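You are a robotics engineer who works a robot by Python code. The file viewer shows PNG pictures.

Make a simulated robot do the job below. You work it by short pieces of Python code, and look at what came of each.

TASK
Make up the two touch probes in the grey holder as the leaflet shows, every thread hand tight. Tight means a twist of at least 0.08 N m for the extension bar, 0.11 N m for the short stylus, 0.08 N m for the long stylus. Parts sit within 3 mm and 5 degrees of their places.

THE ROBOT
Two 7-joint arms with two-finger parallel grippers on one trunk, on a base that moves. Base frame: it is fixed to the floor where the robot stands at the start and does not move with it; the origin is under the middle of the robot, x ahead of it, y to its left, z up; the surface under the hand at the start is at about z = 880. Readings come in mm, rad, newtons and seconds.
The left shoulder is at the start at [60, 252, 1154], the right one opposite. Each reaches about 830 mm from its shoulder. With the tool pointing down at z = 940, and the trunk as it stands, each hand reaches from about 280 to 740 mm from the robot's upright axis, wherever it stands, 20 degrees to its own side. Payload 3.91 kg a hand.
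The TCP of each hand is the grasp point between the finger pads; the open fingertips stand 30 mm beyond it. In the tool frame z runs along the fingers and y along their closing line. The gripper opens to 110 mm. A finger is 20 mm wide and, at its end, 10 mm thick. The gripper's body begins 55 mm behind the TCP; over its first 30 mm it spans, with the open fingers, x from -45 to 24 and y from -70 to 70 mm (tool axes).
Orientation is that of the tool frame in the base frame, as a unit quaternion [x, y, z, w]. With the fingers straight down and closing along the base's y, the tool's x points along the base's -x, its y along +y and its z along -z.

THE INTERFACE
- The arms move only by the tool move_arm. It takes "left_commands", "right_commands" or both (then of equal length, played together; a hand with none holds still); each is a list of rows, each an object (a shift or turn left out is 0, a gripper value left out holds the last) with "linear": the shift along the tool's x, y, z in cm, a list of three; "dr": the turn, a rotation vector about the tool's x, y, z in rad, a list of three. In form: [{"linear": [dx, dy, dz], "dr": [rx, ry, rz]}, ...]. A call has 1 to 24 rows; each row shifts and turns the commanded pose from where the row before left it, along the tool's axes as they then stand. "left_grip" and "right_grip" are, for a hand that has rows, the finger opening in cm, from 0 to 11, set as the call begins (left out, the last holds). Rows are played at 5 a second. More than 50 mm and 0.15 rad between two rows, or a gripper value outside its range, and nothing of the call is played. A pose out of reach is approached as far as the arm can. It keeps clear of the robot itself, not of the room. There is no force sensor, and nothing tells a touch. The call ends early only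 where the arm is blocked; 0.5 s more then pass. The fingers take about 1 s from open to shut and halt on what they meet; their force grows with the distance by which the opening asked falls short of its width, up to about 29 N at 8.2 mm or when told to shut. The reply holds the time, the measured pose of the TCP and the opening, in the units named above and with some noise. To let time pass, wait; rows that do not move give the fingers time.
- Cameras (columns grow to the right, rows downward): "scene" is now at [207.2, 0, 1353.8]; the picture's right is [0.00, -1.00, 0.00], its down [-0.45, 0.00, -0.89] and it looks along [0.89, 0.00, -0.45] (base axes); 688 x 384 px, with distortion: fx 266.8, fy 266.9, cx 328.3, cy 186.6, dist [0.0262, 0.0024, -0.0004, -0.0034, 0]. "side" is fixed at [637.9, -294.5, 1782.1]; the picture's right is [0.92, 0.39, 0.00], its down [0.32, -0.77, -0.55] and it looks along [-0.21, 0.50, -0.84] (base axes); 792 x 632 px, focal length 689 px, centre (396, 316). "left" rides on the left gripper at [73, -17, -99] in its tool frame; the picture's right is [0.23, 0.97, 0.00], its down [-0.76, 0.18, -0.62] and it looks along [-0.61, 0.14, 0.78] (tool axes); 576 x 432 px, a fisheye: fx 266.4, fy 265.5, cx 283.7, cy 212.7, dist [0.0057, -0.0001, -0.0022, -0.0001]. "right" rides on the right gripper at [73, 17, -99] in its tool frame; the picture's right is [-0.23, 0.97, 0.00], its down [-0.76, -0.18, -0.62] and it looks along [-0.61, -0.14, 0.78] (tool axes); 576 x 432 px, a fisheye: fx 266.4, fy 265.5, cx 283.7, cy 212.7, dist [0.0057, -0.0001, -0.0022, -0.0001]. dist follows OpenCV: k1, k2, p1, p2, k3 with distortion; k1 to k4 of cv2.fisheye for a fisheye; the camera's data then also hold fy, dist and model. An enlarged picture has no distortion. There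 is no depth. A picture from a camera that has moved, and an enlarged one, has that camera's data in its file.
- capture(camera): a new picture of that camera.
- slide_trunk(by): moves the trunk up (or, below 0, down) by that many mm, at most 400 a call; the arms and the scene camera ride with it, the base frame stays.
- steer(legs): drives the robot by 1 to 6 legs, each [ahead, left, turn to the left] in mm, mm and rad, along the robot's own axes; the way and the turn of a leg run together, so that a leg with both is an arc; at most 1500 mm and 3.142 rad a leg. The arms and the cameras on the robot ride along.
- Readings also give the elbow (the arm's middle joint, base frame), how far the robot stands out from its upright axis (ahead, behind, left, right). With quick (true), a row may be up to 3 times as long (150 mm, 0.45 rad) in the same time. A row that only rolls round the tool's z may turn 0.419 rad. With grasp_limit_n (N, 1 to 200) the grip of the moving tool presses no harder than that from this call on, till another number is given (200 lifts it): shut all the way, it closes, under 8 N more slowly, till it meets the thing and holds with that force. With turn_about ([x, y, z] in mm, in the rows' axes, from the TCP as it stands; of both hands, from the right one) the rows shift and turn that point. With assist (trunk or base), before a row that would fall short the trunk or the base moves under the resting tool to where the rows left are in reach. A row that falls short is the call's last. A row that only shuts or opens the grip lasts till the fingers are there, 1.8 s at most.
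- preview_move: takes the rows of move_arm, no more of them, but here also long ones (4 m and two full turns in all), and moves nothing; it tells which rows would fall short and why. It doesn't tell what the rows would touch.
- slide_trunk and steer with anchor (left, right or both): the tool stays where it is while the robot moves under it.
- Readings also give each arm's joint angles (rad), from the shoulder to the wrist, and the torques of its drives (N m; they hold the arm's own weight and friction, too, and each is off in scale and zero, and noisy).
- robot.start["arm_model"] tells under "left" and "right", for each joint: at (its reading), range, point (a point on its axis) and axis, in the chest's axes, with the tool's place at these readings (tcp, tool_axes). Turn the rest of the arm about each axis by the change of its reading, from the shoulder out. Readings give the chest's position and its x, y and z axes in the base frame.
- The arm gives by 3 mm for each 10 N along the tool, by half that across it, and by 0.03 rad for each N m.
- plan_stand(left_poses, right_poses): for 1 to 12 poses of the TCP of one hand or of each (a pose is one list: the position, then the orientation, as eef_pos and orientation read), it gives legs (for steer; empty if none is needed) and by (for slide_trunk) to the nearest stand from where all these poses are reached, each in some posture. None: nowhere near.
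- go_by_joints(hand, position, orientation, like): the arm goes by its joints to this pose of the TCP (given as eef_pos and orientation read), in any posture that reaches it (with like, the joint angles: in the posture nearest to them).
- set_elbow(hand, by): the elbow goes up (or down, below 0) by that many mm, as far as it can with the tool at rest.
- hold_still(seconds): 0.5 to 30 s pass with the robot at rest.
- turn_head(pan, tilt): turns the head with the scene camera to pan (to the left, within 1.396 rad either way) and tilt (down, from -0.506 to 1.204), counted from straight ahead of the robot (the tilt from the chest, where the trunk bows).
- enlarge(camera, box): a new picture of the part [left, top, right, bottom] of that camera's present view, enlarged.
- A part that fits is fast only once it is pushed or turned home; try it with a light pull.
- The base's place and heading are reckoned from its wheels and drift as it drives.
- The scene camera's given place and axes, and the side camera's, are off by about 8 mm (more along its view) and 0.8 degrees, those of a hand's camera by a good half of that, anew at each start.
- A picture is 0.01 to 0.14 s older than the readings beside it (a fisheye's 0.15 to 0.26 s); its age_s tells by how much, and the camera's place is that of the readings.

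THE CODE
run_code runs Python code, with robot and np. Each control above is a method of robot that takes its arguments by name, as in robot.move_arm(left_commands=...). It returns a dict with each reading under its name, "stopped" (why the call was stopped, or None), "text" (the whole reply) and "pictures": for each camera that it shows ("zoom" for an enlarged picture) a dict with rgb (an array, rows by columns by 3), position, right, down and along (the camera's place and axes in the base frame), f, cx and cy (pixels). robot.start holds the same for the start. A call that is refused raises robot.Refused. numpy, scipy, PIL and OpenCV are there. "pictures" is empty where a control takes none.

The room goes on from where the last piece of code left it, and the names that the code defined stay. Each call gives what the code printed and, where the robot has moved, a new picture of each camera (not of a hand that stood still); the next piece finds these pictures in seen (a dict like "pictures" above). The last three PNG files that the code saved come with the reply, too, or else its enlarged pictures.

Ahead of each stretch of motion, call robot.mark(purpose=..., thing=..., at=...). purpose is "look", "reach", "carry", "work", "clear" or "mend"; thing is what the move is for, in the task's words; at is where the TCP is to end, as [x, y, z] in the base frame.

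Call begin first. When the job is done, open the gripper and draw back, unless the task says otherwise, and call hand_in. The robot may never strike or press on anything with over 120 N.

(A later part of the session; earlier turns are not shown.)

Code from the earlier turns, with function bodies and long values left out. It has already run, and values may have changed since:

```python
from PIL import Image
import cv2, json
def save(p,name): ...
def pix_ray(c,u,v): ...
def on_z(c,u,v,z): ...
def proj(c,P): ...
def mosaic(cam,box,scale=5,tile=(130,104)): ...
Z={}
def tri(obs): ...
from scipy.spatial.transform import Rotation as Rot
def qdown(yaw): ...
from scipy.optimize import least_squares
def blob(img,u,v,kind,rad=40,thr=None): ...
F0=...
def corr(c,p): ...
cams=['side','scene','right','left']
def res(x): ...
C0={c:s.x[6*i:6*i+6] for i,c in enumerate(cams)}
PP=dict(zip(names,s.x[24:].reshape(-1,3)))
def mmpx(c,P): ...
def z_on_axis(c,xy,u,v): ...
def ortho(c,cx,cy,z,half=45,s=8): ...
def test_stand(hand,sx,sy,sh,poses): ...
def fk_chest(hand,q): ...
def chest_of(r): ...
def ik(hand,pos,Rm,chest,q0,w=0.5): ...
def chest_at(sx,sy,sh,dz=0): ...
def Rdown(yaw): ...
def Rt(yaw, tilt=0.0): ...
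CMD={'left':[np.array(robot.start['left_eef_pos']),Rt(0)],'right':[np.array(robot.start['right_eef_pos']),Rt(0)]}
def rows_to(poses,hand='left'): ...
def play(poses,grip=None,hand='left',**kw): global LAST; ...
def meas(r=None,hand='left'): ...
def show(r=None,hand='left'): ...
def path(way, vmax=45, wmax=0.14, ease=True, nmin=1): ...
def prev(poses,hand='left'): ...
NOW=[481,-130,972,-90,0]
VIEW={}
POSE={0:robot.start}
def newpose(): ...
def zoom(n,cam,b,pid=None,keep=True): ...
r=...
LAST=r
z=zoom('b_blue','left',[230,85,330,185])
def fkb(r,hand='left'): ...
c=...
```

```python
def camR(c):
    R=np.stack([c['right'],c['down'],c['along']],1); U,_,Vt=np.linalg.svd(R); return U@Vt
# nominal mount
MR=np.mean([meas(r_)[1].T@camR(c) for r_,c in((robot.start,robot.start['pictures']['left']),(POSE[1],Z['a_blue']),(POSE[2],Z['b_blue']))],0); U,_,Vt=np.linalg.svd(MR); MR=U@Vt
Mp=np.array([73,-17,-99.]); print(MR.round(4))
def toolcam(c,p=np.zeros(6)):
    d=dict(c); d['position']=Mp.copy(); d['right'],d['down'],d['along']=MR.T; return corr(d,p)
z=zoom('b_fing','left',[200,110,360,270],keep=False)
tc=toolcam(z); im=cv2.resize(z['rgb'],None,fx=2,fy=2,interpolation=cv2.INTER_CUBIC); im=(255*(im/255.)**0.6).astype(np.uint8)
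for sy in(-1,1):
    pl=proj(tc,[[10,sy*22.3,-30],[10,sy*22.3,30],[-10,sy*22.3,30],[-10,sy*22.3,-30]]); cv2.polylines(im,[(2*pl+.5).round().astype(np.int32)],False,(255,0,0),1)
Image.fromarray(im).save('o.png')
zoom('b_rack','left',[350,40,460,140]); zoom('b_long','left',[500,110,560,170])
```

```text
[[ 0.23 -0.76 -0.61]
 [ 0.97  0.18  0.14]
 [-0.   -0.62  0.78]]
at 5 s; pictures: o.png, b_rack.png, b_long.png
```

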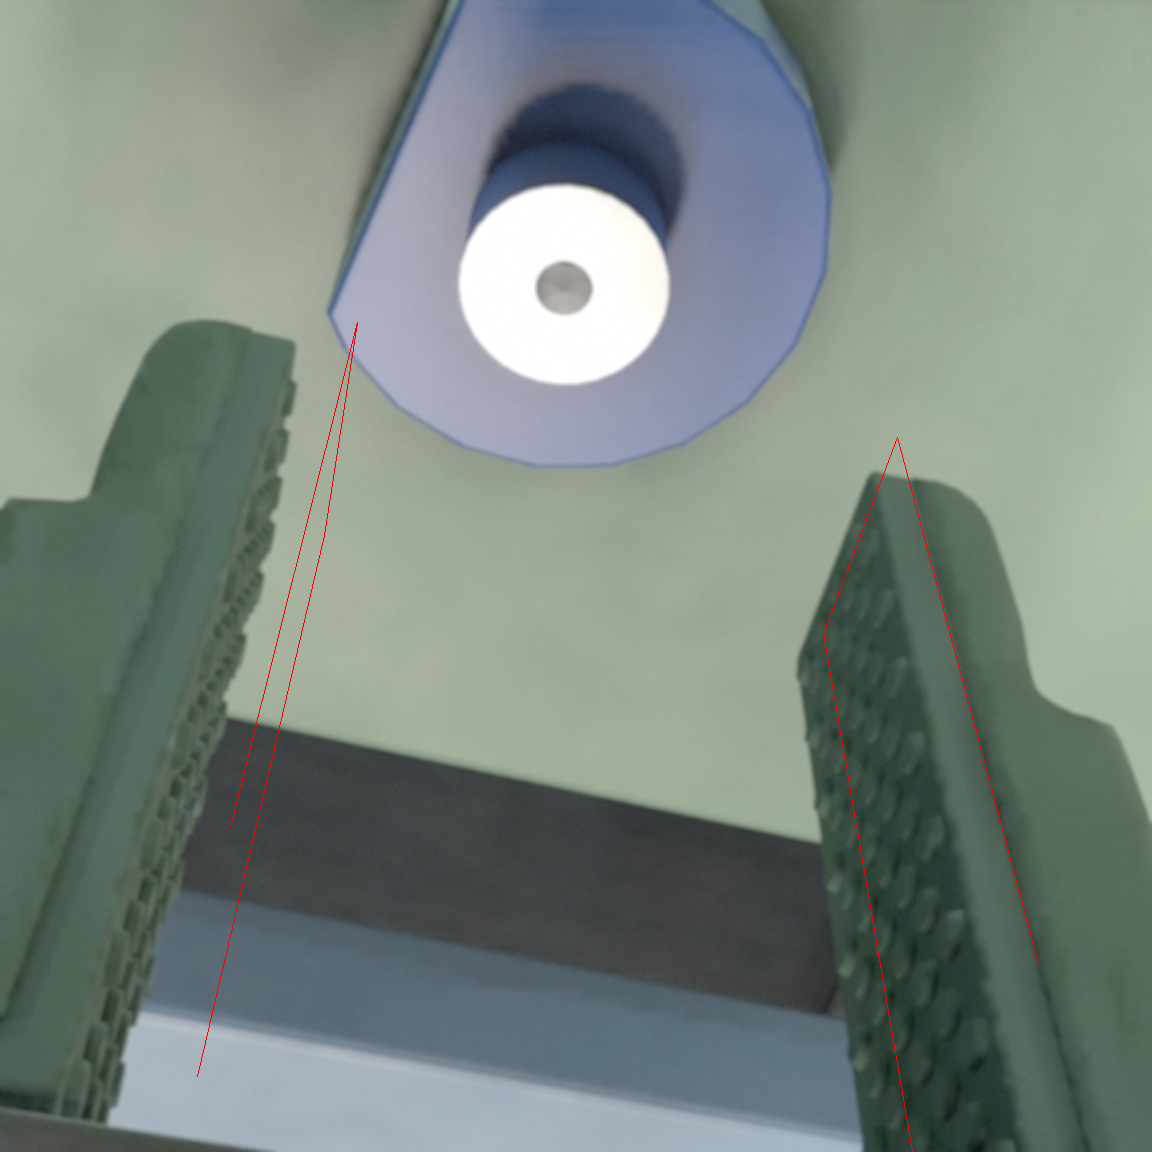

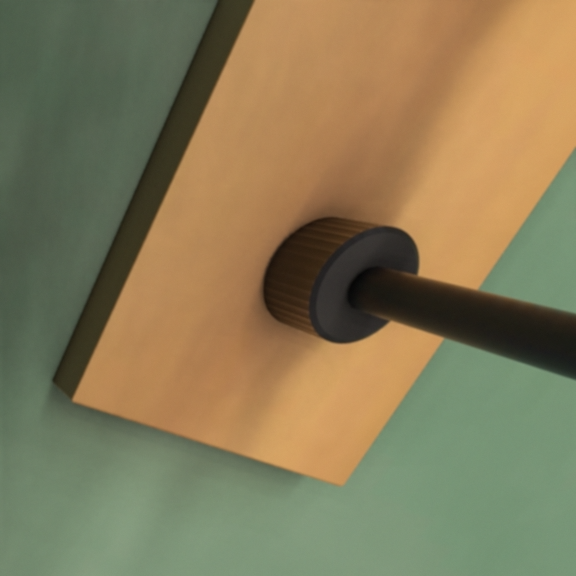

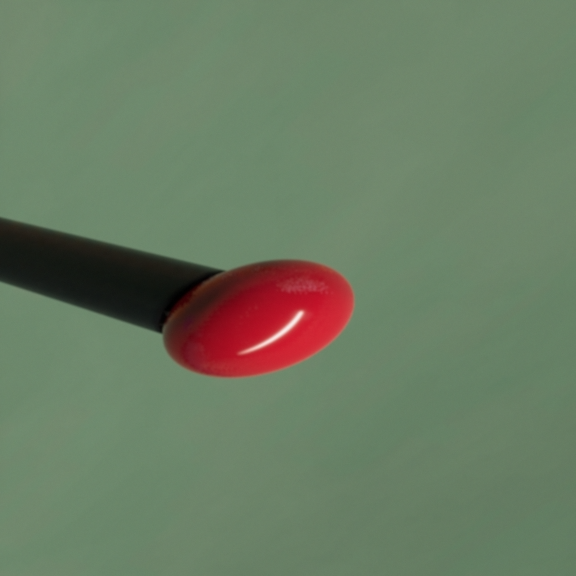

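```python
OBS=[]  # (point, view, u, v, sigma)
for n in F0:
    for i,u,v in F0[n]: OBS.append([n,i,u,v,1.0])
def ball(n,view,u,v,rad=60,s=1.0):
    a,b,d=blob(Z[view]['rgb'],u,v,'red',rad=rad); OBS.append([n,view,a,b,s]); return a,b,d
OBS+= [['blue','b_blue',278,363.5,1],['b1','b_blue',205,124,1.5],['b2','b_blue',97,382,1.5],['r1','b_rack',72,401,1.5],['r2','b_rack',344,486,1.5]]
print(ball('long','b_long',258,318,rad=130,s=4))
FING=[('b_fing',1,-1,147.2,171.2,44.6),('b_fing',1,1,436.2,235.2,44.6),('b_fing',-1,1,398.3,330.8,44.6)]
PLANES=[['h1','h2','h3','h4'],['r1','r2','r3','r4'],['blue','yellow'],['b1','b2','y1','y2'],['s1','s2','s3','s4']]
def leftR(c): return camR(c)@MR.T
def base_cam(v):
    cam,pid=VIEW[v]; c=dict(Z[v])
    if cam=='left':
        R=leftR(c); c['position']=np.array(POSE[pid]['left_eef_pos'])+R@Mp
    return c
CAL=dict(C0); PN={}; FP=np.array([10.,1.3])
def cam_of(v,cal=None,pn=None):
    cal=CAL if cal is None else cal; pn=PN if pn is None else pn
    cam,pid=VIEW[v]; c=corr(base_cam(v),cal[cam])
    if (cam,pid) in pn:
        e=pn[(cam,pid)]; R=Rot.from_rotvec(e[3:]).as_matrix(); c['position']=c['position']+e[:3]
        for k in('right','down','along'): c[k]=R@c[k]
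    return c
def solve(verbose=True,sp=0.5):
    global CAL,PN,FP
    names=sorted({o[0] for o in OBS}); keys=sorted({VIEW[o[1]] for o in OBS if VIEW[o[1]][0] in('left','scene')})
    for n in names:
        if n not in PP: PP[n]=tri([(cam_of(o[1]),o[2],o[3]) for o in OBS if o[0]==n])[0]
    x0=np.r_[np.concatenate([CAL[c] for c in cams]),FP,np.concatenate([PN.get(k,np.zeros(6)) for k in keys]),np.concatenate([PP[n] for n in names])]
    byv={}
    for o in OBS: byv.setdefault(o[1],[]).append(o)
    def unpack(x):
        cal={c:x[6*i:6*i+6] for i,c in enumerate(cams)}; pn={k:x[26+6*i:32+6*i] for i,k in enumerate(keys)}
        return cal,x[24:26],pn,dict(zip(names,x[26+6*len(keys):].reshape(-1,3)))
    def f(x):
        cal,fp,pn,P=unpack(x); out=[]
        for v,l in byv.items():
            out.append(((proj(cam_of(v,cal,pn),[P[o[0]] for o in l])-np.array([o[2:4] for o in l]))/np.array([o[4] for o in l])[:,None]).ravel())
        for v,sx,sy,u,w,g in FING:
            out.append((proj(toolcam(Z[v],cal['left']),[sx*fp[0],sy*(g/2+fp[1]),30])[0]-[u,w])/1.5)
        out.append((fp-[10,1.3])/[.5,.7])
        for c in cams:
            k=1 if c in('side','scene') else .55
            out.append(cal[c][:3]/np.array([4.5,4.5,7])/k); out.append(cal[c][3:]/(0.008*k))
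        for k in keys: out.append(pn[k][:3]/sp); out.append(pn[k][3:]/0.001)
        for g in PLANES:
            z=np.array([P[n][2] for n in g]); out.append((z-z.mean())/0.15)
        for fn in EXTRA: out.append(np.atleast_1d(fn(P)))
        return np.concatenate(out)
    s=least_squares(f,x0,x_scale='jac',loss='soft_l1',f_scale=2,max_nfev=25)
    CAL,FP,PN,P=unpack(s.x); PP.update(P)
    sd=np.sqrt(np.diag(np.linalg.inv(s.jac.T@s.jac))); SD=unpack(sd)[3]
    if verbose:
        print('cost',s.cost,'FP',FP)
        for c in cams: print(c,CAL[c][:3],np.degrees(CAL[c][3:]))
        for k in keys: print(k,PN[k][:3],PN[k][3:]*1000)
        for n in names:
            e=[np.linalg.norm(proj(cam_of(o[1]),P[n])[0]-o[2:4])/o[4] for o in OBS if o[0]==n]; print(n,P[n],'sd',SD[n],'max res %.1f'%max(e))
EXTRA=[]
solve()
```

```text
(np.float64(258.7419474497682), np.float64(318.51579598145287), array([107.62, 191.94]))
cost 29.694649054741518 FP [9.69 0.73]
side [-5.42 -4.99 -0.87] [-0.05  0.13  0.11]
scene [-1.71  5.88  1.27] [-0.05  0.52  0.07]
right [ 4.45  0.27 -8.54] [-0.15  0.27 -0.22]
left [ 3.32 -3.05  4.77] [-0.1   0.11 -0.71]
('left', 0) [ 0.18 -0.14  0.24] [ 0.06 -0.3   0.27]
('left', 2) [-0.06 -0.05 -0.31] [ 0.04  0.36 -0.02]
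('scene', 0) [-0.02  0.02 -0.06] [-0.04  0.01 -0.12]
b1 [ 465.59 -103.51  893.47] sd [0.6  1.09 2.18] max res 1.7
b2 [ 457.6  -140.02  893.41] sd [0.59 1.19 2.18] max res 1.1
blue [ 479.9  -125.77  906.05] sd [0.61 1.17 2.14] max res 0.3
ext [563.31  67.18 965.68] sd [1.06 0.85 2.07] max res 0.6
h1 [403.91 252.02 899.03] sd [1.08 0.71 2.33] max res 0.8
h2 [493.12 250.08 899.04] sd [1.26 0.71 2.32] max res 0.9
h3 [499.06 489.18 899.09] sd [1.82 1.26 2.33] max res 0.8
h4 [410.8  490.76 899.07] sd [1.65 1.33 2.33] max res 0.6
long [560.08 -52.96 998.94] sd [0.91 1.07 1.89] max res 0.5
r1 [529.98 -81.98 893.28] sd [0.76 1.14 2.23] max res 1.2
r2 [589.63 -83.71 893.34] sd [0.94 1.25 2.23] max res 1.4
r3 [595.96 166.18 893.27] sd [1.33 0.85 2.23] max res 1.8
r4 [536.08 167.52 893.27] sd [1.21 0.8  2.23] max res 1.6
s1 [538.24 160.51 900.31] sd [1.15 0.74 2.22] max res 0.4
s2 [593.58 159.22 900.31] sd [1.3  0.83 2.22] max res 0.5
s3 [592.01 103.89 900.31] sd [1.2  0.88 2.22] max res 0.1
s4 [536.87 105.33 900.29] sd [1.05 0.78 2.22] max res 0.2
short [561.77   7.14 941.48] sd [0.96 0.96 2.1 ] max res 0.6
star [565.29 131.76 906.56] sd [1.17 0.82 2.24] max res 0.5
y1 [762.75 161.23 893.36] sd [1.8  1.22 2.19] max res 1.3
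y2 [753.   124.84 893.44] sd [1.71 1.23 2.18] max res 0.7
yellow [775.94 138.24 906.09] sd [1.81 1.26 2.15] max res 0.5
at 5 s; pictures: none, as the robot has not moved
```

```python
def go(way,grip=None,comp=True,vmax=45,wmax=0.14,nmin=1,**kw):
    # way: measured-frame targets (x,y,z,yaw,tilt); the last standing error is fed forward
    global NOW
    e=(meas()[0]-CMD['left'][0]) if comp is True else (np.zeros(3) if comp is False else np.array(comp))
    W=[list(np.array(w[:3],float)-e)+list(w[3:]) for w in way]
    r=play(path([NOW]+W,vmax,wmax,nmin=nmin),grip,**kw); NOW=W[-1]; return r
def look():
    return newpose()
go([[480,-125.8,927,-90,0]],grip=36,vmax=20); show()
look(); z=zoom('c_blue','left',[215,115,345,245]); print(z['position']-meas()[0])
print(proj(cam_of('c_blue'),[PP['blue'],PP['b1'],PP['b2']]))
zoom('c_rack','left',[380,30,520,170]); print(proj(cam_of('c_rack'),[PP['r1'],PP['r2']]))
zoom('c_scene','scene',[370,325,435,380])
```

```text
t 6.3 pos [ 480.1 -127.6  929. ] err [ 0.7 -0.3  2.6] rot err mrad [-2.83 -0.   -0.  ] gap 36.6 
  q [1.946, -0.175, -1.611, 1.166, 1.529, -1.518, -0.227] tau [17.32, -0.79, 5.94, 0.53, 0.05, 0.14, -0.17]
[-18.3  73.5  98. ]
[[279.61 305.62]
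 [206.62  67.45]
 [100.4  308.58]]
[[ 28.4  444.99]
 [208.7  500.24]]
at 6 s; pictures: scene, left, side, c_blue.png, c_rack.png, c_scene.png
```

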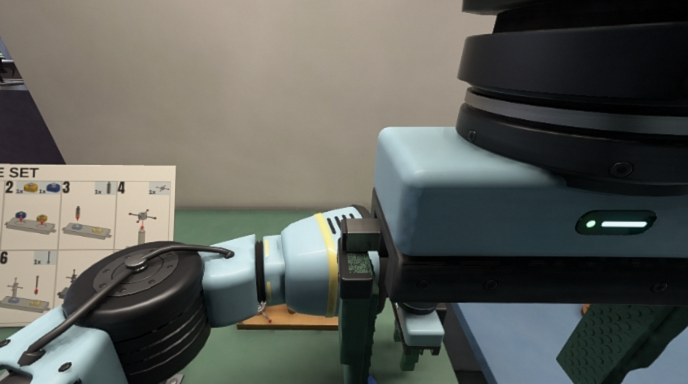

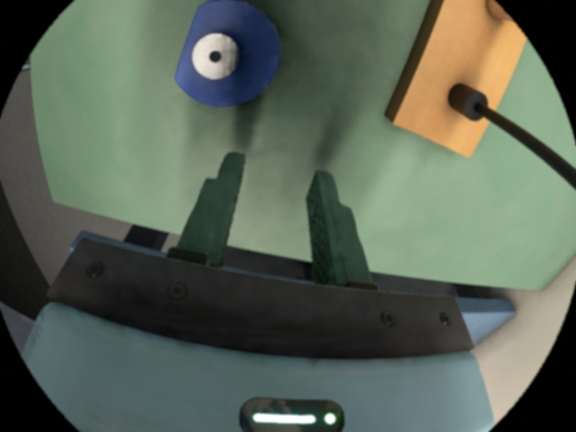

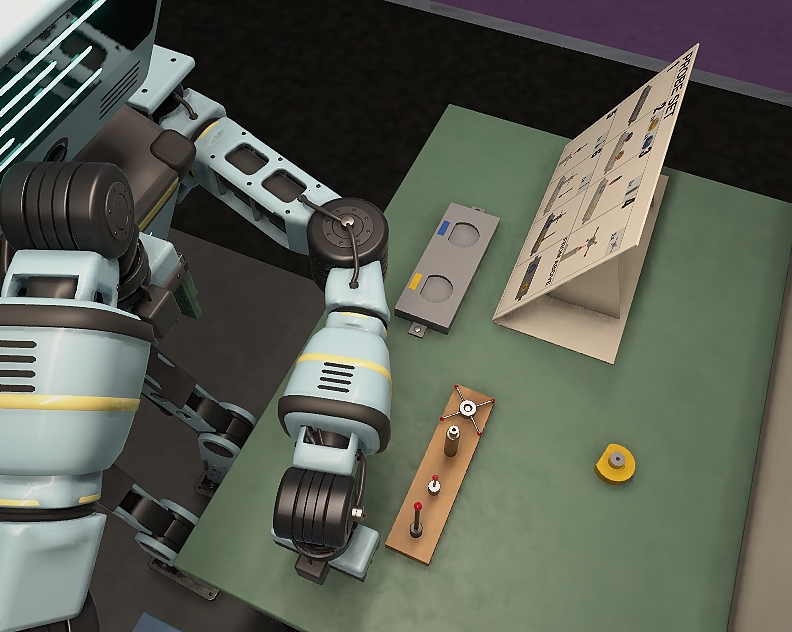

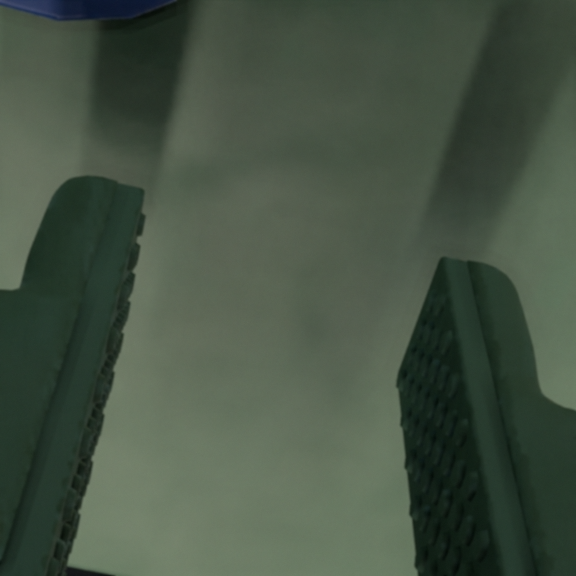

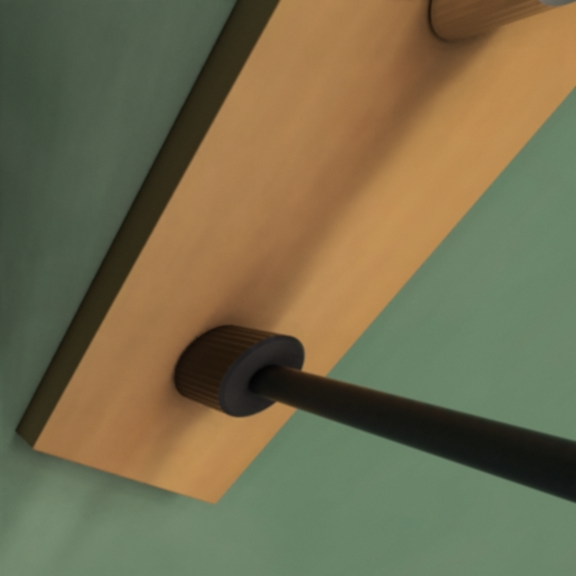

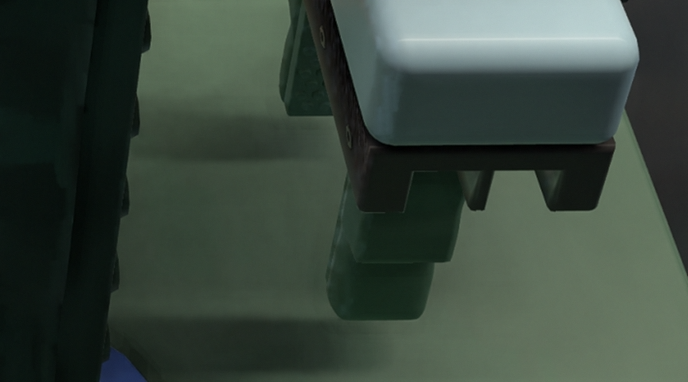

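```python
print(LAST['text'])
OBS+=[['r1','c_rack',34,449,1.5],['r2','c_rack',216,503,1.5]]
FING+=[('c_blue',1,-1,144.5,189,36.6),('c_blue',1,1,443.5,256.5,36.6),('c_blue',-1,1,396.5,381,36.6)]
z=zoom('c_blue2','left',[165,0,290,115]); print(z['f'])
r=robot.enlarge(camera='scene',box=[345,340,445,384]); save(r['pictures']['zoom'],'z1.png')
solve()
```

```text
t: 6.3
left_eef_pos: [480.1, -127.6, 929.0]
left_orientation: [0.707, 0.707, -0.001, 0.001]
left_finger_gap: 36.6
left_joint angles: [1.946, -0.175, -1.611, 1.166, 1.529, -1.518, -0.227]
left_joint torques: [17.32, -0.79, 5.94, 0.53, 0.05, 0.14, -0.17]
left_elbow: [382.5, 162.3, 1133.7]
right_eef_pos: [289.4, -74.3, 1221.2]
right_orientation: [-0.001, 1.0, -0.001, 0.001]
right_finger_gap: 110.0
right_joint angles: [2.307, 0.332, -0.979, 2.037, -0.955, 2.007, -1.208]
right_joint torques: [15.14, 0.69, 4.72, -1.41, 0.0, -0.02, -0.09]
right_elbow: [360.4, -335.8, 1267.2]
left joints allow a turn about the tool's z of: [2.618, -3.142]
trunk travel left (down, up): [-416.0, 98.0]
robot x, y, heading: [0.7, 1.5, -0.0]
stands out: [536.0, 283.0, 316.0, 407.0]
chest position: [41.9, -0.6, 1164.1]
chest axes: [[0.9066, 0.0, -0.422], [0.0, 1.0, 0.0], [0.422, 0.0, 0.9066]]
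head pan, tilt: [0.0, 0.473]
770.9
cost 34.46415492385184 FP [9.9  0.72]
side [-5.1  -5.29 -0.23] [-0.06  0.12  0.03]
scene [-1.46  5.69  1.75] [-0.04  0.45  0.03]
right [ 4.59  0.49 -8.14] [-0.19  0.29 -0.27]
left [ 3.34 -3.33  4.76] [-0.14  0.12 -0.79]
('left', 0) [ 0.23 -0.2   0.3 ] [ 0.01 -0.39  0.27]
('left', 2) [ 0.44 -0.04  0.07] [ 0.01 -0.07  0.05]
('left', 3) [-0.62  0.05 -0.47] [ 0.08  0.45 -0.12]
('scene', 0) [-0.02  0.02 -0.06] [-0.04  0.01 -0.1 ]
b1 [ 466.09 -103.36  894.03] sd [0.57 1.03 2.05] max res 1.7
b2 [ 458.16 -139.83  893.97] sd [0.55 1.13 2.04] max res 1.1
blue [ 480.41 -125.56  906.59] sd [0.58 1.11 2.  ] max res 0.3
ext [563.44  67.29 966.15] sd [1.02 0.81 1.94] max res 0.5
h1 [403.99 251.76 899.41] sd [1.03 0.69 2.21] max res 0.8
h2 [493.13 249.95 899.43] sd [1.21 0.69 2.2 ] max res 0.9
h3 [498.73 488.78 899.47] sd [1.72 1.22 2.21] max res 0.8
h4 [410.58 490.18 899.45] sd [1.57 1.28 2.21] max res 0.7
long [560.34 -52.71 999.34] sd [0.89 1.01 1.76] max res 0.6
r1 [530.39 -81.81 893.92] sd [0.73 1.07 2.08] max res 1.3
r2 [589.98 -83.39 893.97] sd [0.93 1.17 2.08] max res 1.2
r3 [595.94 166.2  893.89] sd [1.27 0.81 2.09] max res 1.9
r4 [536.05 167.45 893.9 ] sd [1.16 0.77 2.09] max res 1.7
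s1 [538.3  160.48 900.81] sd [1.11 0.71 2.09] max res 0.4
s2 [593.59 159.28 900.81] sd [1.25 0.8  2.09] max res 0.5
s3 [592.09 104.01 900.81] sd [1.15 0.84 2.09] max res 0.1
s4 [537.01 105.36 900.79] sd [1.01 0.74 2.09] max res 0.2
short [562.     7.31 941.98] sd [0.93 0.91 1.97] max res 0.6
star [565.36 131.8  907.06] sd [1.13 0.78 2.11] max res 0.5
y1 [762.58 161.53 893.92] sd [1.73 1.15 2.05] max res 1.3
y2 [752.89 125.16 894.  ] sd [1.65 1.16 2.05] max res 0.7
yellow [775.79 138.58 906.64] sd [1.73 1.19 2.01] max res 0.5
at 6 s; pictures: c_blue2.png, z1.png
```

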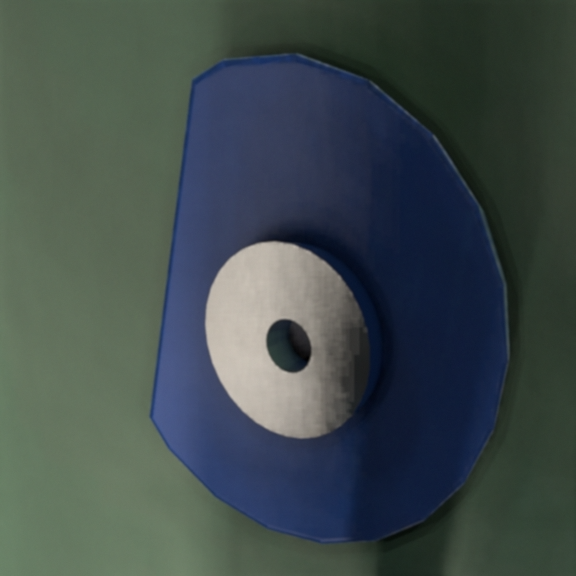

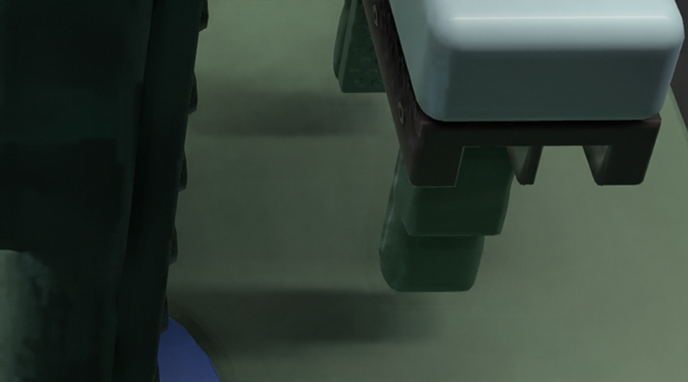

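```python
c=cam_of('c_blue2'); zb=PP['blue'][2]; zp=PP['b1'][2]
B=on_z(c,289,345.5,zb); b1=on_z(c,192,81,zp); b2=on_z(c,151,416,zp)
print(B,b1,b2,np.linalg.norm(b1-b2),np.linalg.norm(PP['b1']-PP['b2']),np.linalg.norm((b1-B)[:2]),np.linalg.norm((b2-B)[:2]))
yawof=lambda a,b:np.degrees(np.arctan2(-(a-b)[0],(a-b)[1]))
print('yaw new',yawof(b1,b2),'old',yawof(PP['b1'],PP['b2']),'shift',B-PP['blue'])
print('fingertip z',meas()[0][2]-30,'plate',zp)
```

```text
[439.31 -69.67 906.59] [423.95 -48.2  894.03] [417.52 -84.75 894.03] 37.11373724951322 37.32358048279667 26.40648866139037 26.501857796881016
yaw new -9.979471681390201 old -12.269595154530364 shift [-41.1   55.89   0.  ]
fingertip z 899.0 plate 894.0293221648712
at 6 s; pictures: none, as the robot has not moved
```

```python
robot.mark(purpose='mend',thing='blue probe body',at=[439.3,-69.7,927])
go([[470,-114,946,-90,0],[441,-72,948,-90,0],[439.3,-69.7,939,-90,0],[439.3,-69.7,927,-90,0]],vmax=22,comp=[.6,.5,1.5]); show()
look(); z=zoom('d_blue','left',[215,115,345,245]); print(z['position']-meas()[0])
print(proj(cam_of('d_blue'),[B,b1,b2]))
zoom('d_rack','left',[420,90,540,230]); print(proj(cam_of('d_rack'),[PP['r1'],PP['r2']]))
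```

```text
t 8.0 pos [439.4 -69.9 927.2] err [0.7 0.3 1.7] rot err mrad [-2.83 -0.   -0.  ] gap 36.6 
  q [1.963, 0.04, -1.627, 1.555, 1.525, -1.51, -0.051] tau [16.92, -0.32, 7.31, -0.15, 0.11, 0.11, -0.22]
[-18.5  73.3  98.2]
[[276.6  328.18]
 [193.39  93.48]
 [ 99.21 334.34]]
[[-36.05 490.93]
 [126.75 529.15]]
at 8 s; pictures: scene, left, side, d_blue.png, d_rack.png
```

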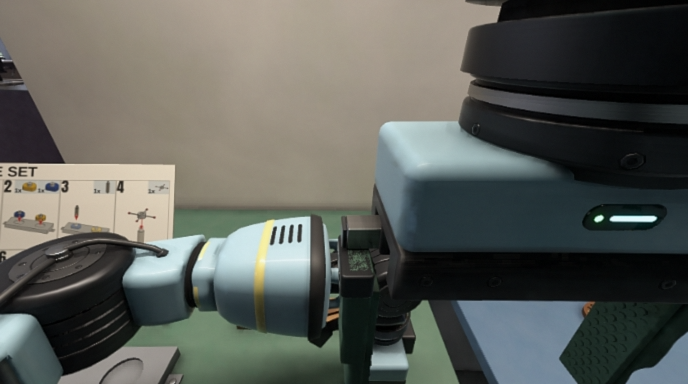

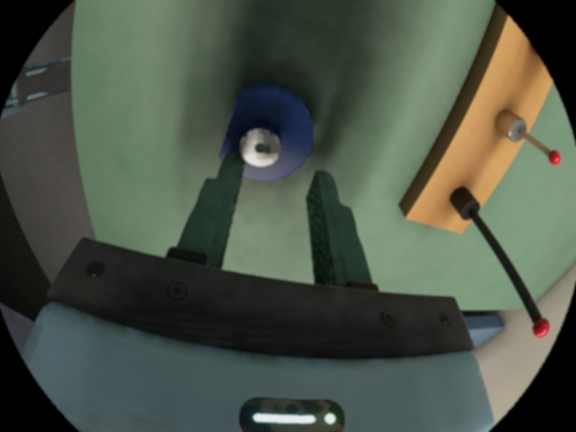

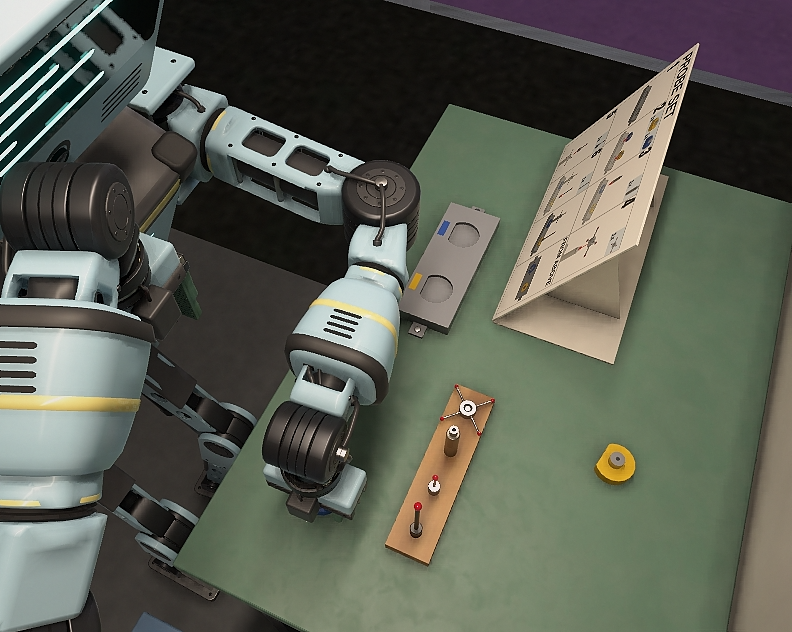

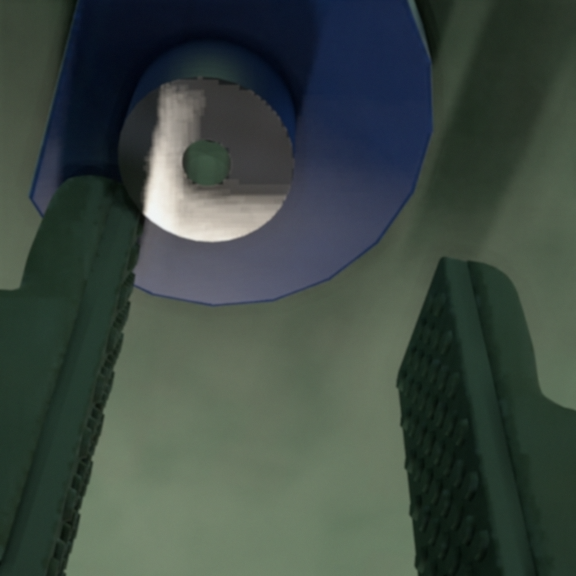

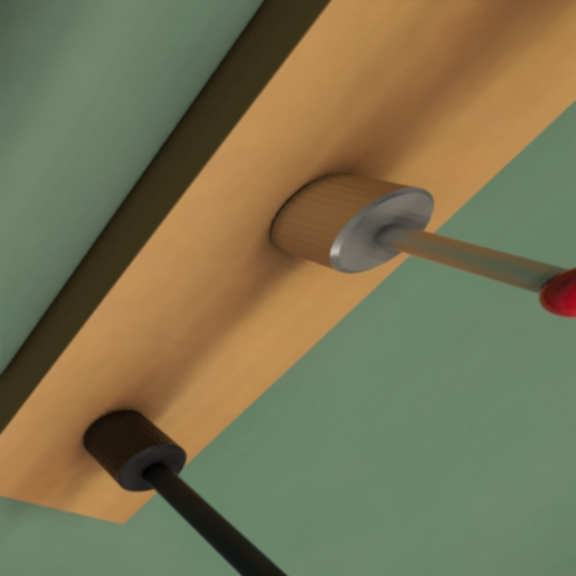

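```python
c=cam_of('d_blue'); print(on_z(c,206.5,162.5,zb))
LAST=robot.hold_still(seconds=0.5); show(); look()
z=zoom('e_blue','left',[210,75,325,190]); print(z['position']-meas()[0])
zoom('e_rack','left',[390,170,480,250]); print(proj(cam_of('e_rack'),[PP['r1'],PP['r2']]))
for n in('long','short'):
    uv=proj(seen['left'],PP[n])[0]; zoom('e_'+n,'left',[uv[0]-28,uv[1]-28,min(uv[0]+28,576),uv[1]+28],keep=False); uv=proj(cam_of('e_'+n),PP[n])[0]; print(n,uv,Z['e_'+n]['f'])
Image.fromarray(np.hstack([Z['e_long']['rgb'],Z['e_short']['rgb']])).save('o.png')
```

```text
[426.91 -50.38 906.59]
t 8.5 pos [439.5 -69.8 927.3] err [0.8 0.4 1.8] rot err mrad [-2.83 -0.   -0.  ] gap 36.6 
  q [1.963, 0.04, -1.627, 1.555, 1.525, -1.51, -0.052] tau [17.33, -0.58, 7.1, 0.05, 0.12, 0.08, -0.18]
[-18.5  73.3  98.2]
[[ 85.21 341.15]
 [435.9  423.58]]
long [414.29 119.51] 336.3
short [446.6  529.52] 290.9
at 8 s; pictures: scene, side, e_blue.png, e_rack.png, o.png
```

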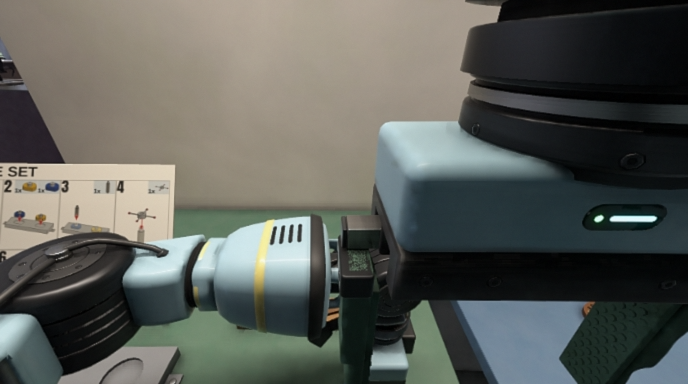

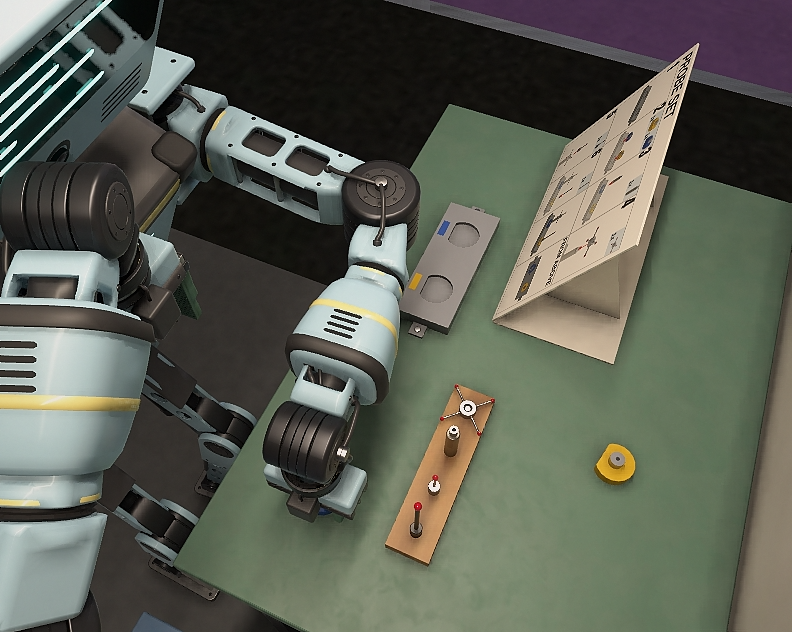

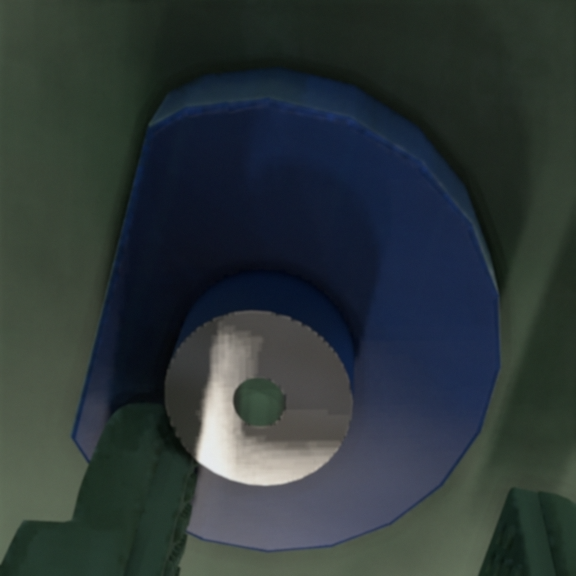

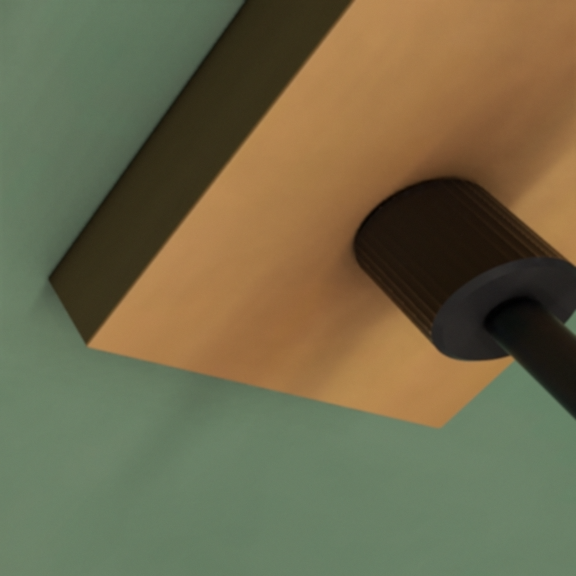

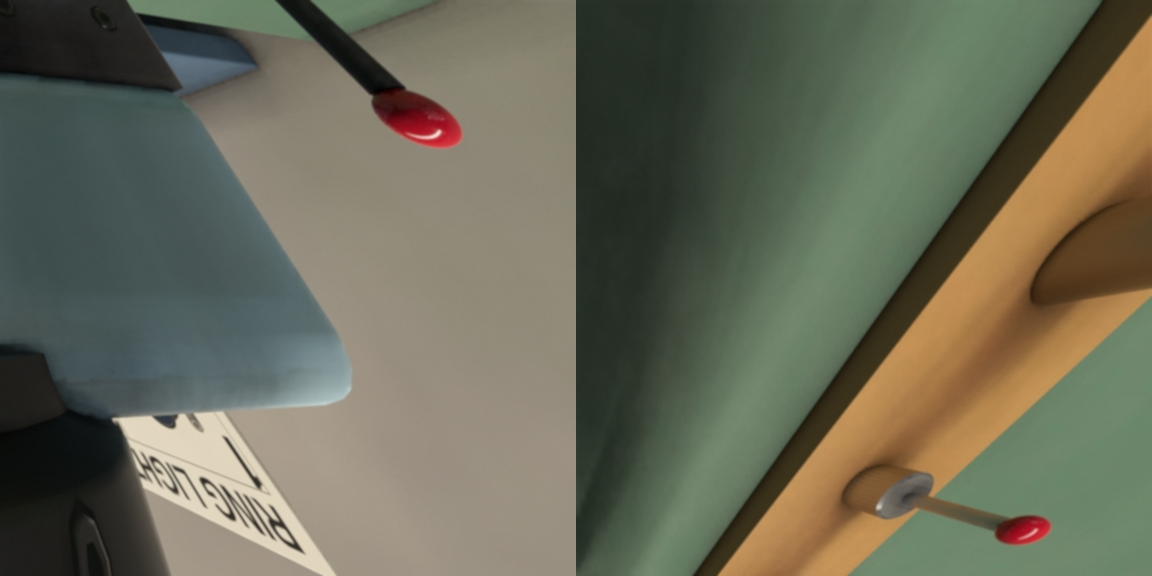

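```python
OBS+=[['r1','e_rack',87.5,346,1.5],['r2','e_rack',440,428,1.5]]
print(ball('long','e_long',417,118,rad=70,s=2),ball('short','e_short',446,530,rad=45,s=1.5))
solve(False); zb=PP['blue'][2]; zp=PP['b1'][2]; print(PP['blue'],CAL['left'])
c=cam_of('e_blue'); B=on_z(c,260,402,zb); b1=on_z(c,148,127,zp); b2=on_z(c,71.5,436,zp); print(B,yawof(b1,b2),np.linalg.norm(b1-b2))
robot.mark(purpose='mend',thing='blue probe body',at=[B[0],B[1],zb+20])
go([[B[0]+4,-66,927.3,-90,0],[B[0],B[1],zb+20,-90,0]],vmax=12); show()
look(); z=zoom('f_blue','left',[215,115,345,245]); print(z['position']-meas()[0]); print(proj(cam_of('f_blue'),[B,b1,b2]))
```

```text
(np.float64(417.04960914010826), np.float64(117.95369813589897), array([44.3 , 95.84])) (np.float64(447.0850131463628), np.float64(529.9281332164768), array([26.69, 54.51]))
[ 480.52 -125.53  906.73] [ 3.26 -3.14  4.7  -0.    0.   -0.01]
[426.3  -51.64 906.73] -7.191302027517945 37.1930001414842
t 9.5 pos [425.1 -52.9 926.6] err [-0.4  -0.86  1.67] rot err mrad [-2.83 -0.   -0.  ] gap 36.6 
  q [1.97, 0.098, -1.641, 1.658, 1.525, -1.496, -0.007] tau [16.74, -0.25, 7.12, -0.32, 0.18, 0.0, -0.21]
[-17.3  72.9  98.4]
[[288.66 326.58]
 [194.26  93.23]
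 [112.31 340.2 ]]
at 10 s; pictures: scene, left, side, f_blue.png
```

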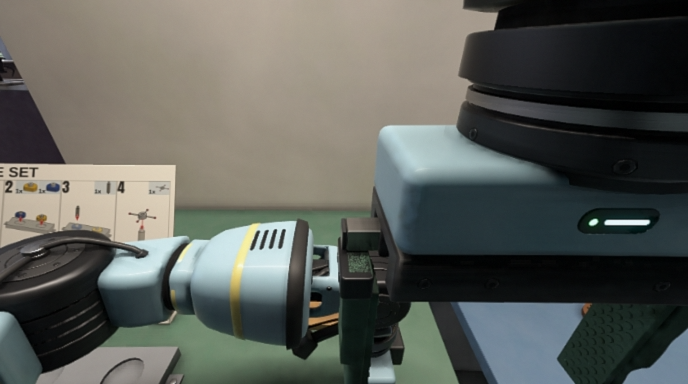

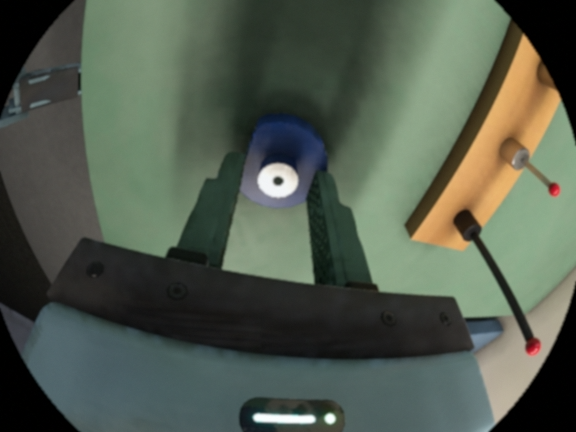

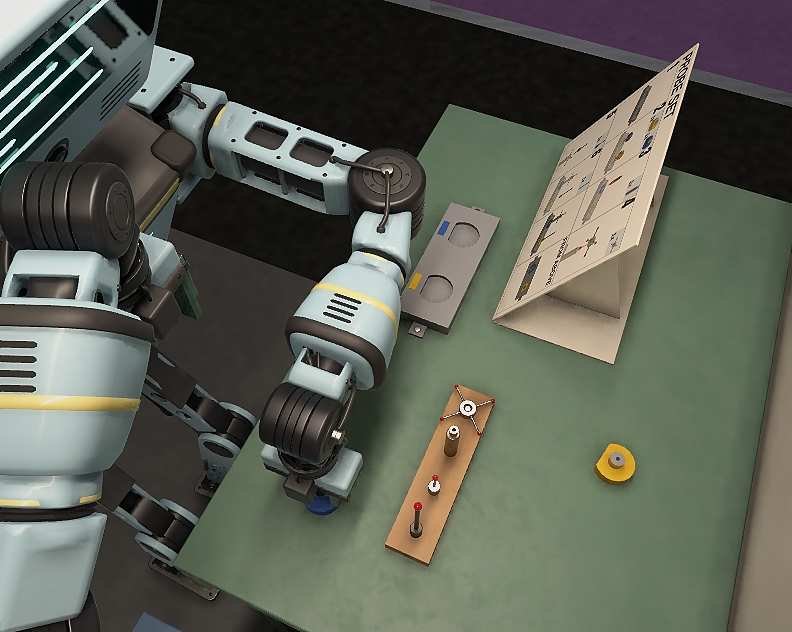

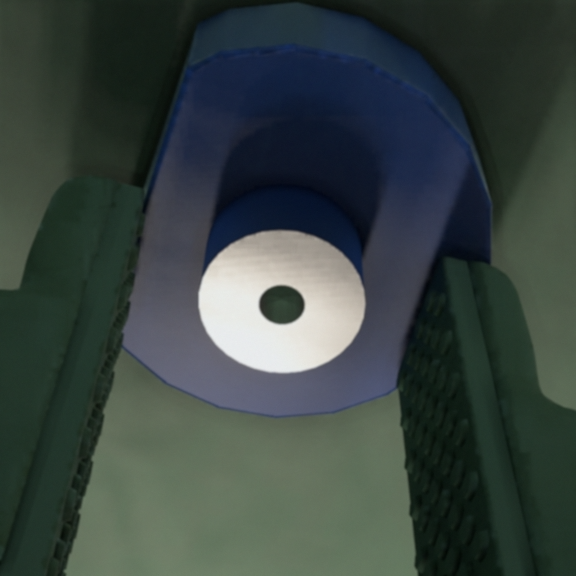

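```python
def rest(n=2): return [(CMD['left'][0].copy(),CMD['left'][1].copy())]*n
def go(way,grip=None,comp=True,vmax=45,wmax=0.14,nmin=1,tail=0,**kw):
    global NOW
    e=(meas()[0]-CMD['left'][0]) if comp is True else (np.zeros(3) if comp is False else np.array(comp))
    W=[list(np.array(w[:3],float)-e)+list(w[3:]) for w in way]
    P=path([NOW]+W,vmax,wmax,nmin=nmin); P=P+[P[-1]]*tail
    r=play(P,grip,**kw); NOW=W[-1]; return r
robot.mark(purpose='reach',thing='blue probe body',at=[425.8,-51,926.6])
go([[425.8,-51,926.4,-90,0]],grip=0,tail=3); show()
look(); z=zoom('g_blue','left',[215,105,345,235]); print(z['position']-meas()[0]); print(proj(cam_of('g_blue'),[B,b1,b2]))
r=robot.enlarge(camera='side',box=[290,470,360,530]); save(r['pictures']['zoom'],'z1.png')
```

```text
t 10.4 pos [427.6 -51.3 924.7] err [ 1.4  -1.16 -0.03] rot err mrad [-2.83 -0.   -0.  ] gap 18.8 
  q [1.969, 0.103, -1.642, 1.658, 1.525, -1.496, -0.01] tau [16.65, -0.43, 6.61, -0.14, 0.16, -0.01, -0.2]
[-19.   73.8 100.9]
[[265.66 387.33]
 [170.51 155.54]
 [ 92.81 399.44]]
at 10 s; pictures: scene, left, side, g_blue.png, z1.png
```

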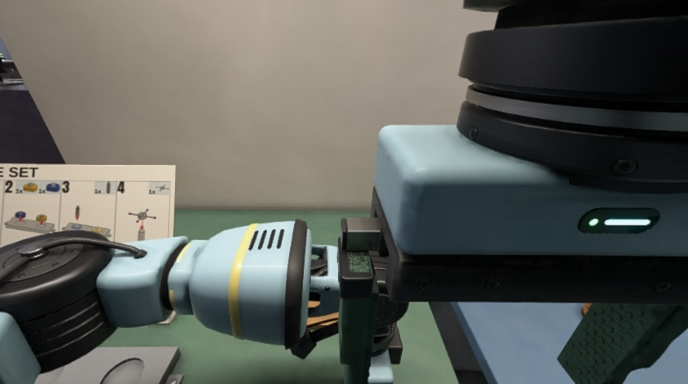

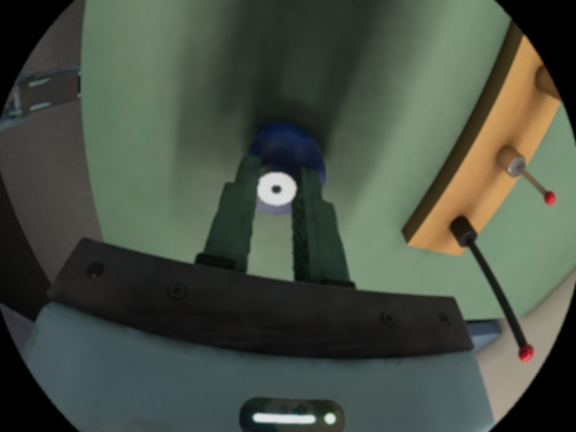

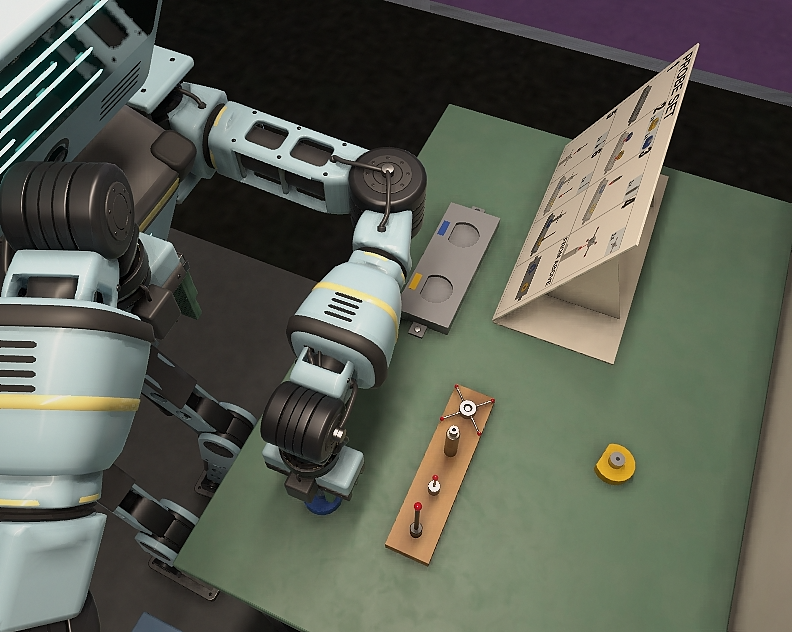

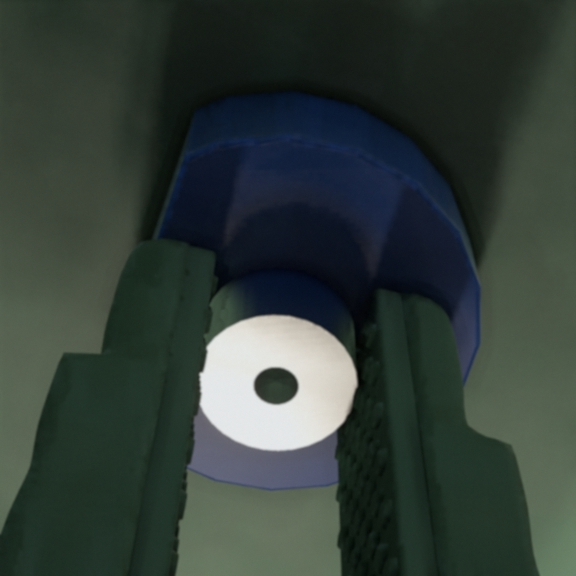

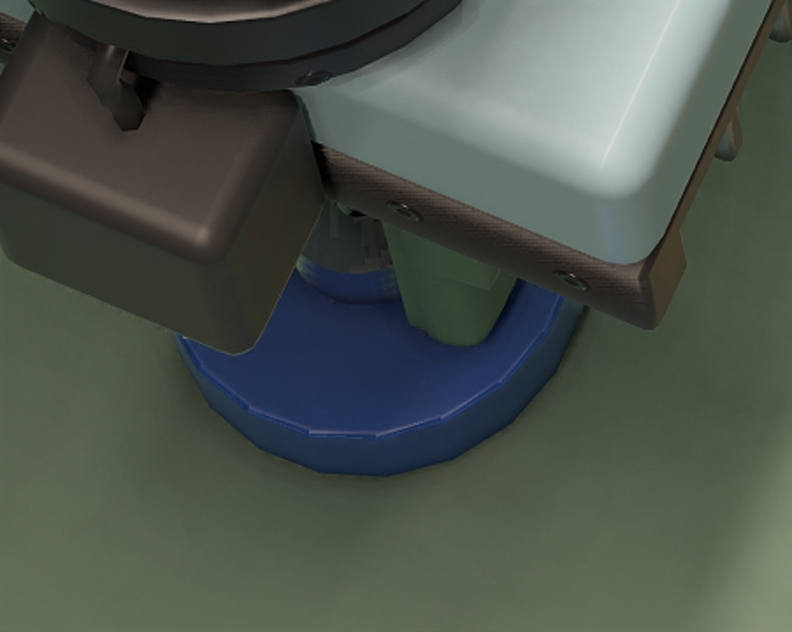

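```python
def holder():
    ey=(PP['h3']+PP['h4']-PP['h1']-PP['h2']); ey[2]=0; ey/=np.linalg.norm(ey)
    hc=(PP['h1']+PP['h2']+PP['h3']+PP['h4'])/4; return hc,ey,np.degrees(np.arctan2(-ey[0],ey[1]))
hc,ey,hy=holder(); PB=hc+60*ey; PY=hc-60*ey; print(PB,PY,hy)
c=cam_of('g_blue'); Bg=on_z(c,276,385,zb); b1g=on_z(c,182,157,zp); print(Bg,np.degrees(np.arctan2(*(b1g-Bg)[1::-1]))-np.degrees(np.arctan2(*(b1-B)[1::-1])))
robot.mark(purpose='carry',thing='blue probe body',at=[PB[0],PB[1],941])
robot.turn_head(pan=0.65,tilt=0.8)
go([[426,-48,950,-90,0],[432,30,990,-89,0],[450,360,990,-85,0],[PB[0],PB[1]-3,966,-84.2,0],[PB[0],PB[1],952,-84.2,0]],comp=[0,0,1.2],tail=2); show()
look(); z=zoom('h_blue','left',[205,85,355,235]); print(z['position']-meas()[0])
```

```text
[452.79 429.98 899.76] [449.82 310.02 899.76] -1.4192504967738078
[427.45 -51.   906.73] 0.34117010774119194
t 14.5 pos [452.6 430.6 951.6] err [-0.19  0.62  0.8 ] rot err mrad [ 2.82  0.14 -0.82] gap 18.8 
  q [1.957, 1.307, -1.559, 1.857, 1.546, -1.545, -0.92] tau [12.11, 0.32, 7.67, 0.15, 0.08, 0.06, -0.16]
[-26.6  71.3 100.6]
at 15 s; pictures: scene, left, side, h_blue.png
```

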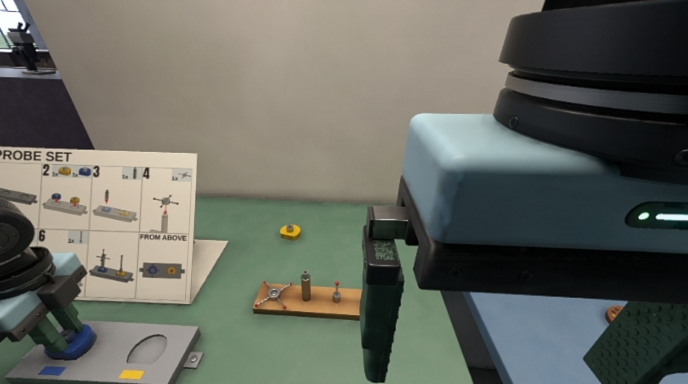

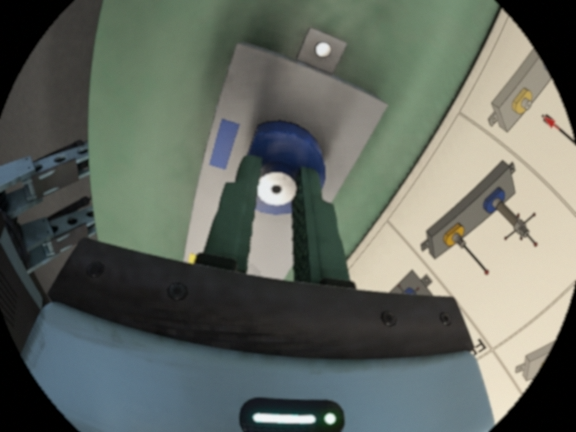

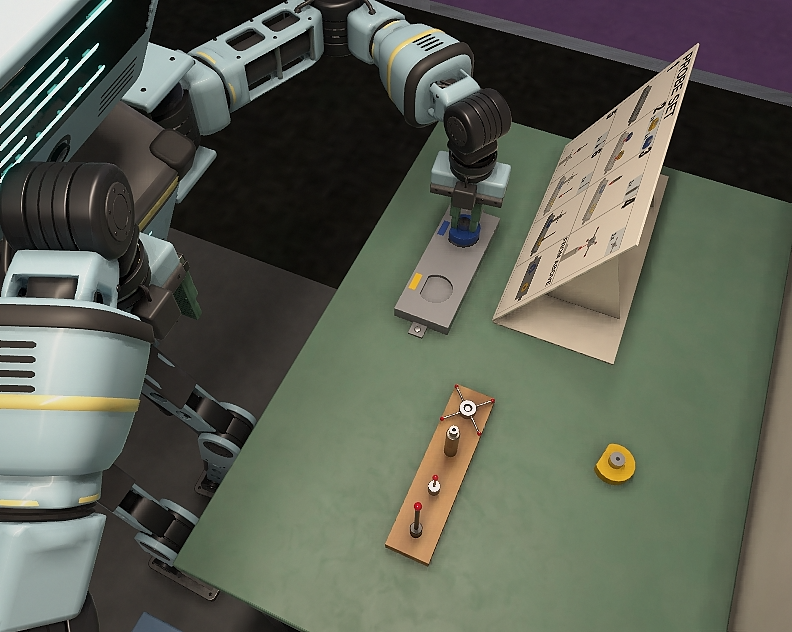

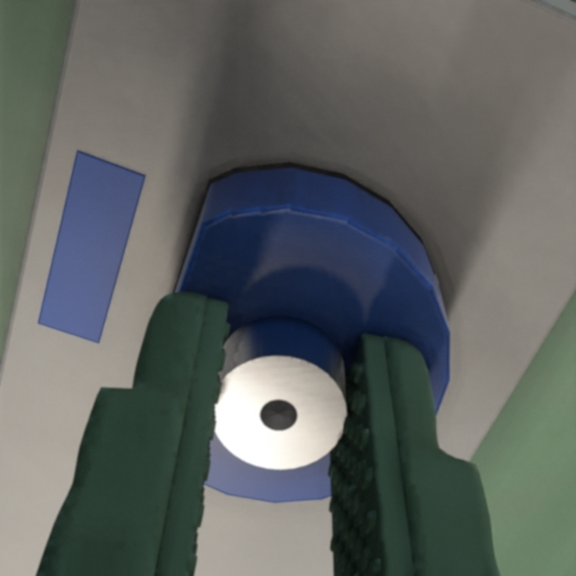

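```python
print(LAST['head pan, tilt'])
zoom('h_side','side',[425,195,510,263]); zoom('h_scene','scene',[20,312,130,384]); zoom('h_hold','left',[225,25,400,160])
for v in('h_hold','h_scene','h_side'): print(v,proj(cam_of(v),[PP['h3'],PP['h4']]))
```

```text
[0.058, 0.501]
h_hold [[483.45 356.39]
 [ 48.37 161.56]]
h_scene [[289.08  46.08]
 [ 19.39 318.08]]
h_side [[700.26 215.31]
 [246.85  70.16]]
at 15 s; pictures: h_side.png, h_scene.png, h_hold.png
```

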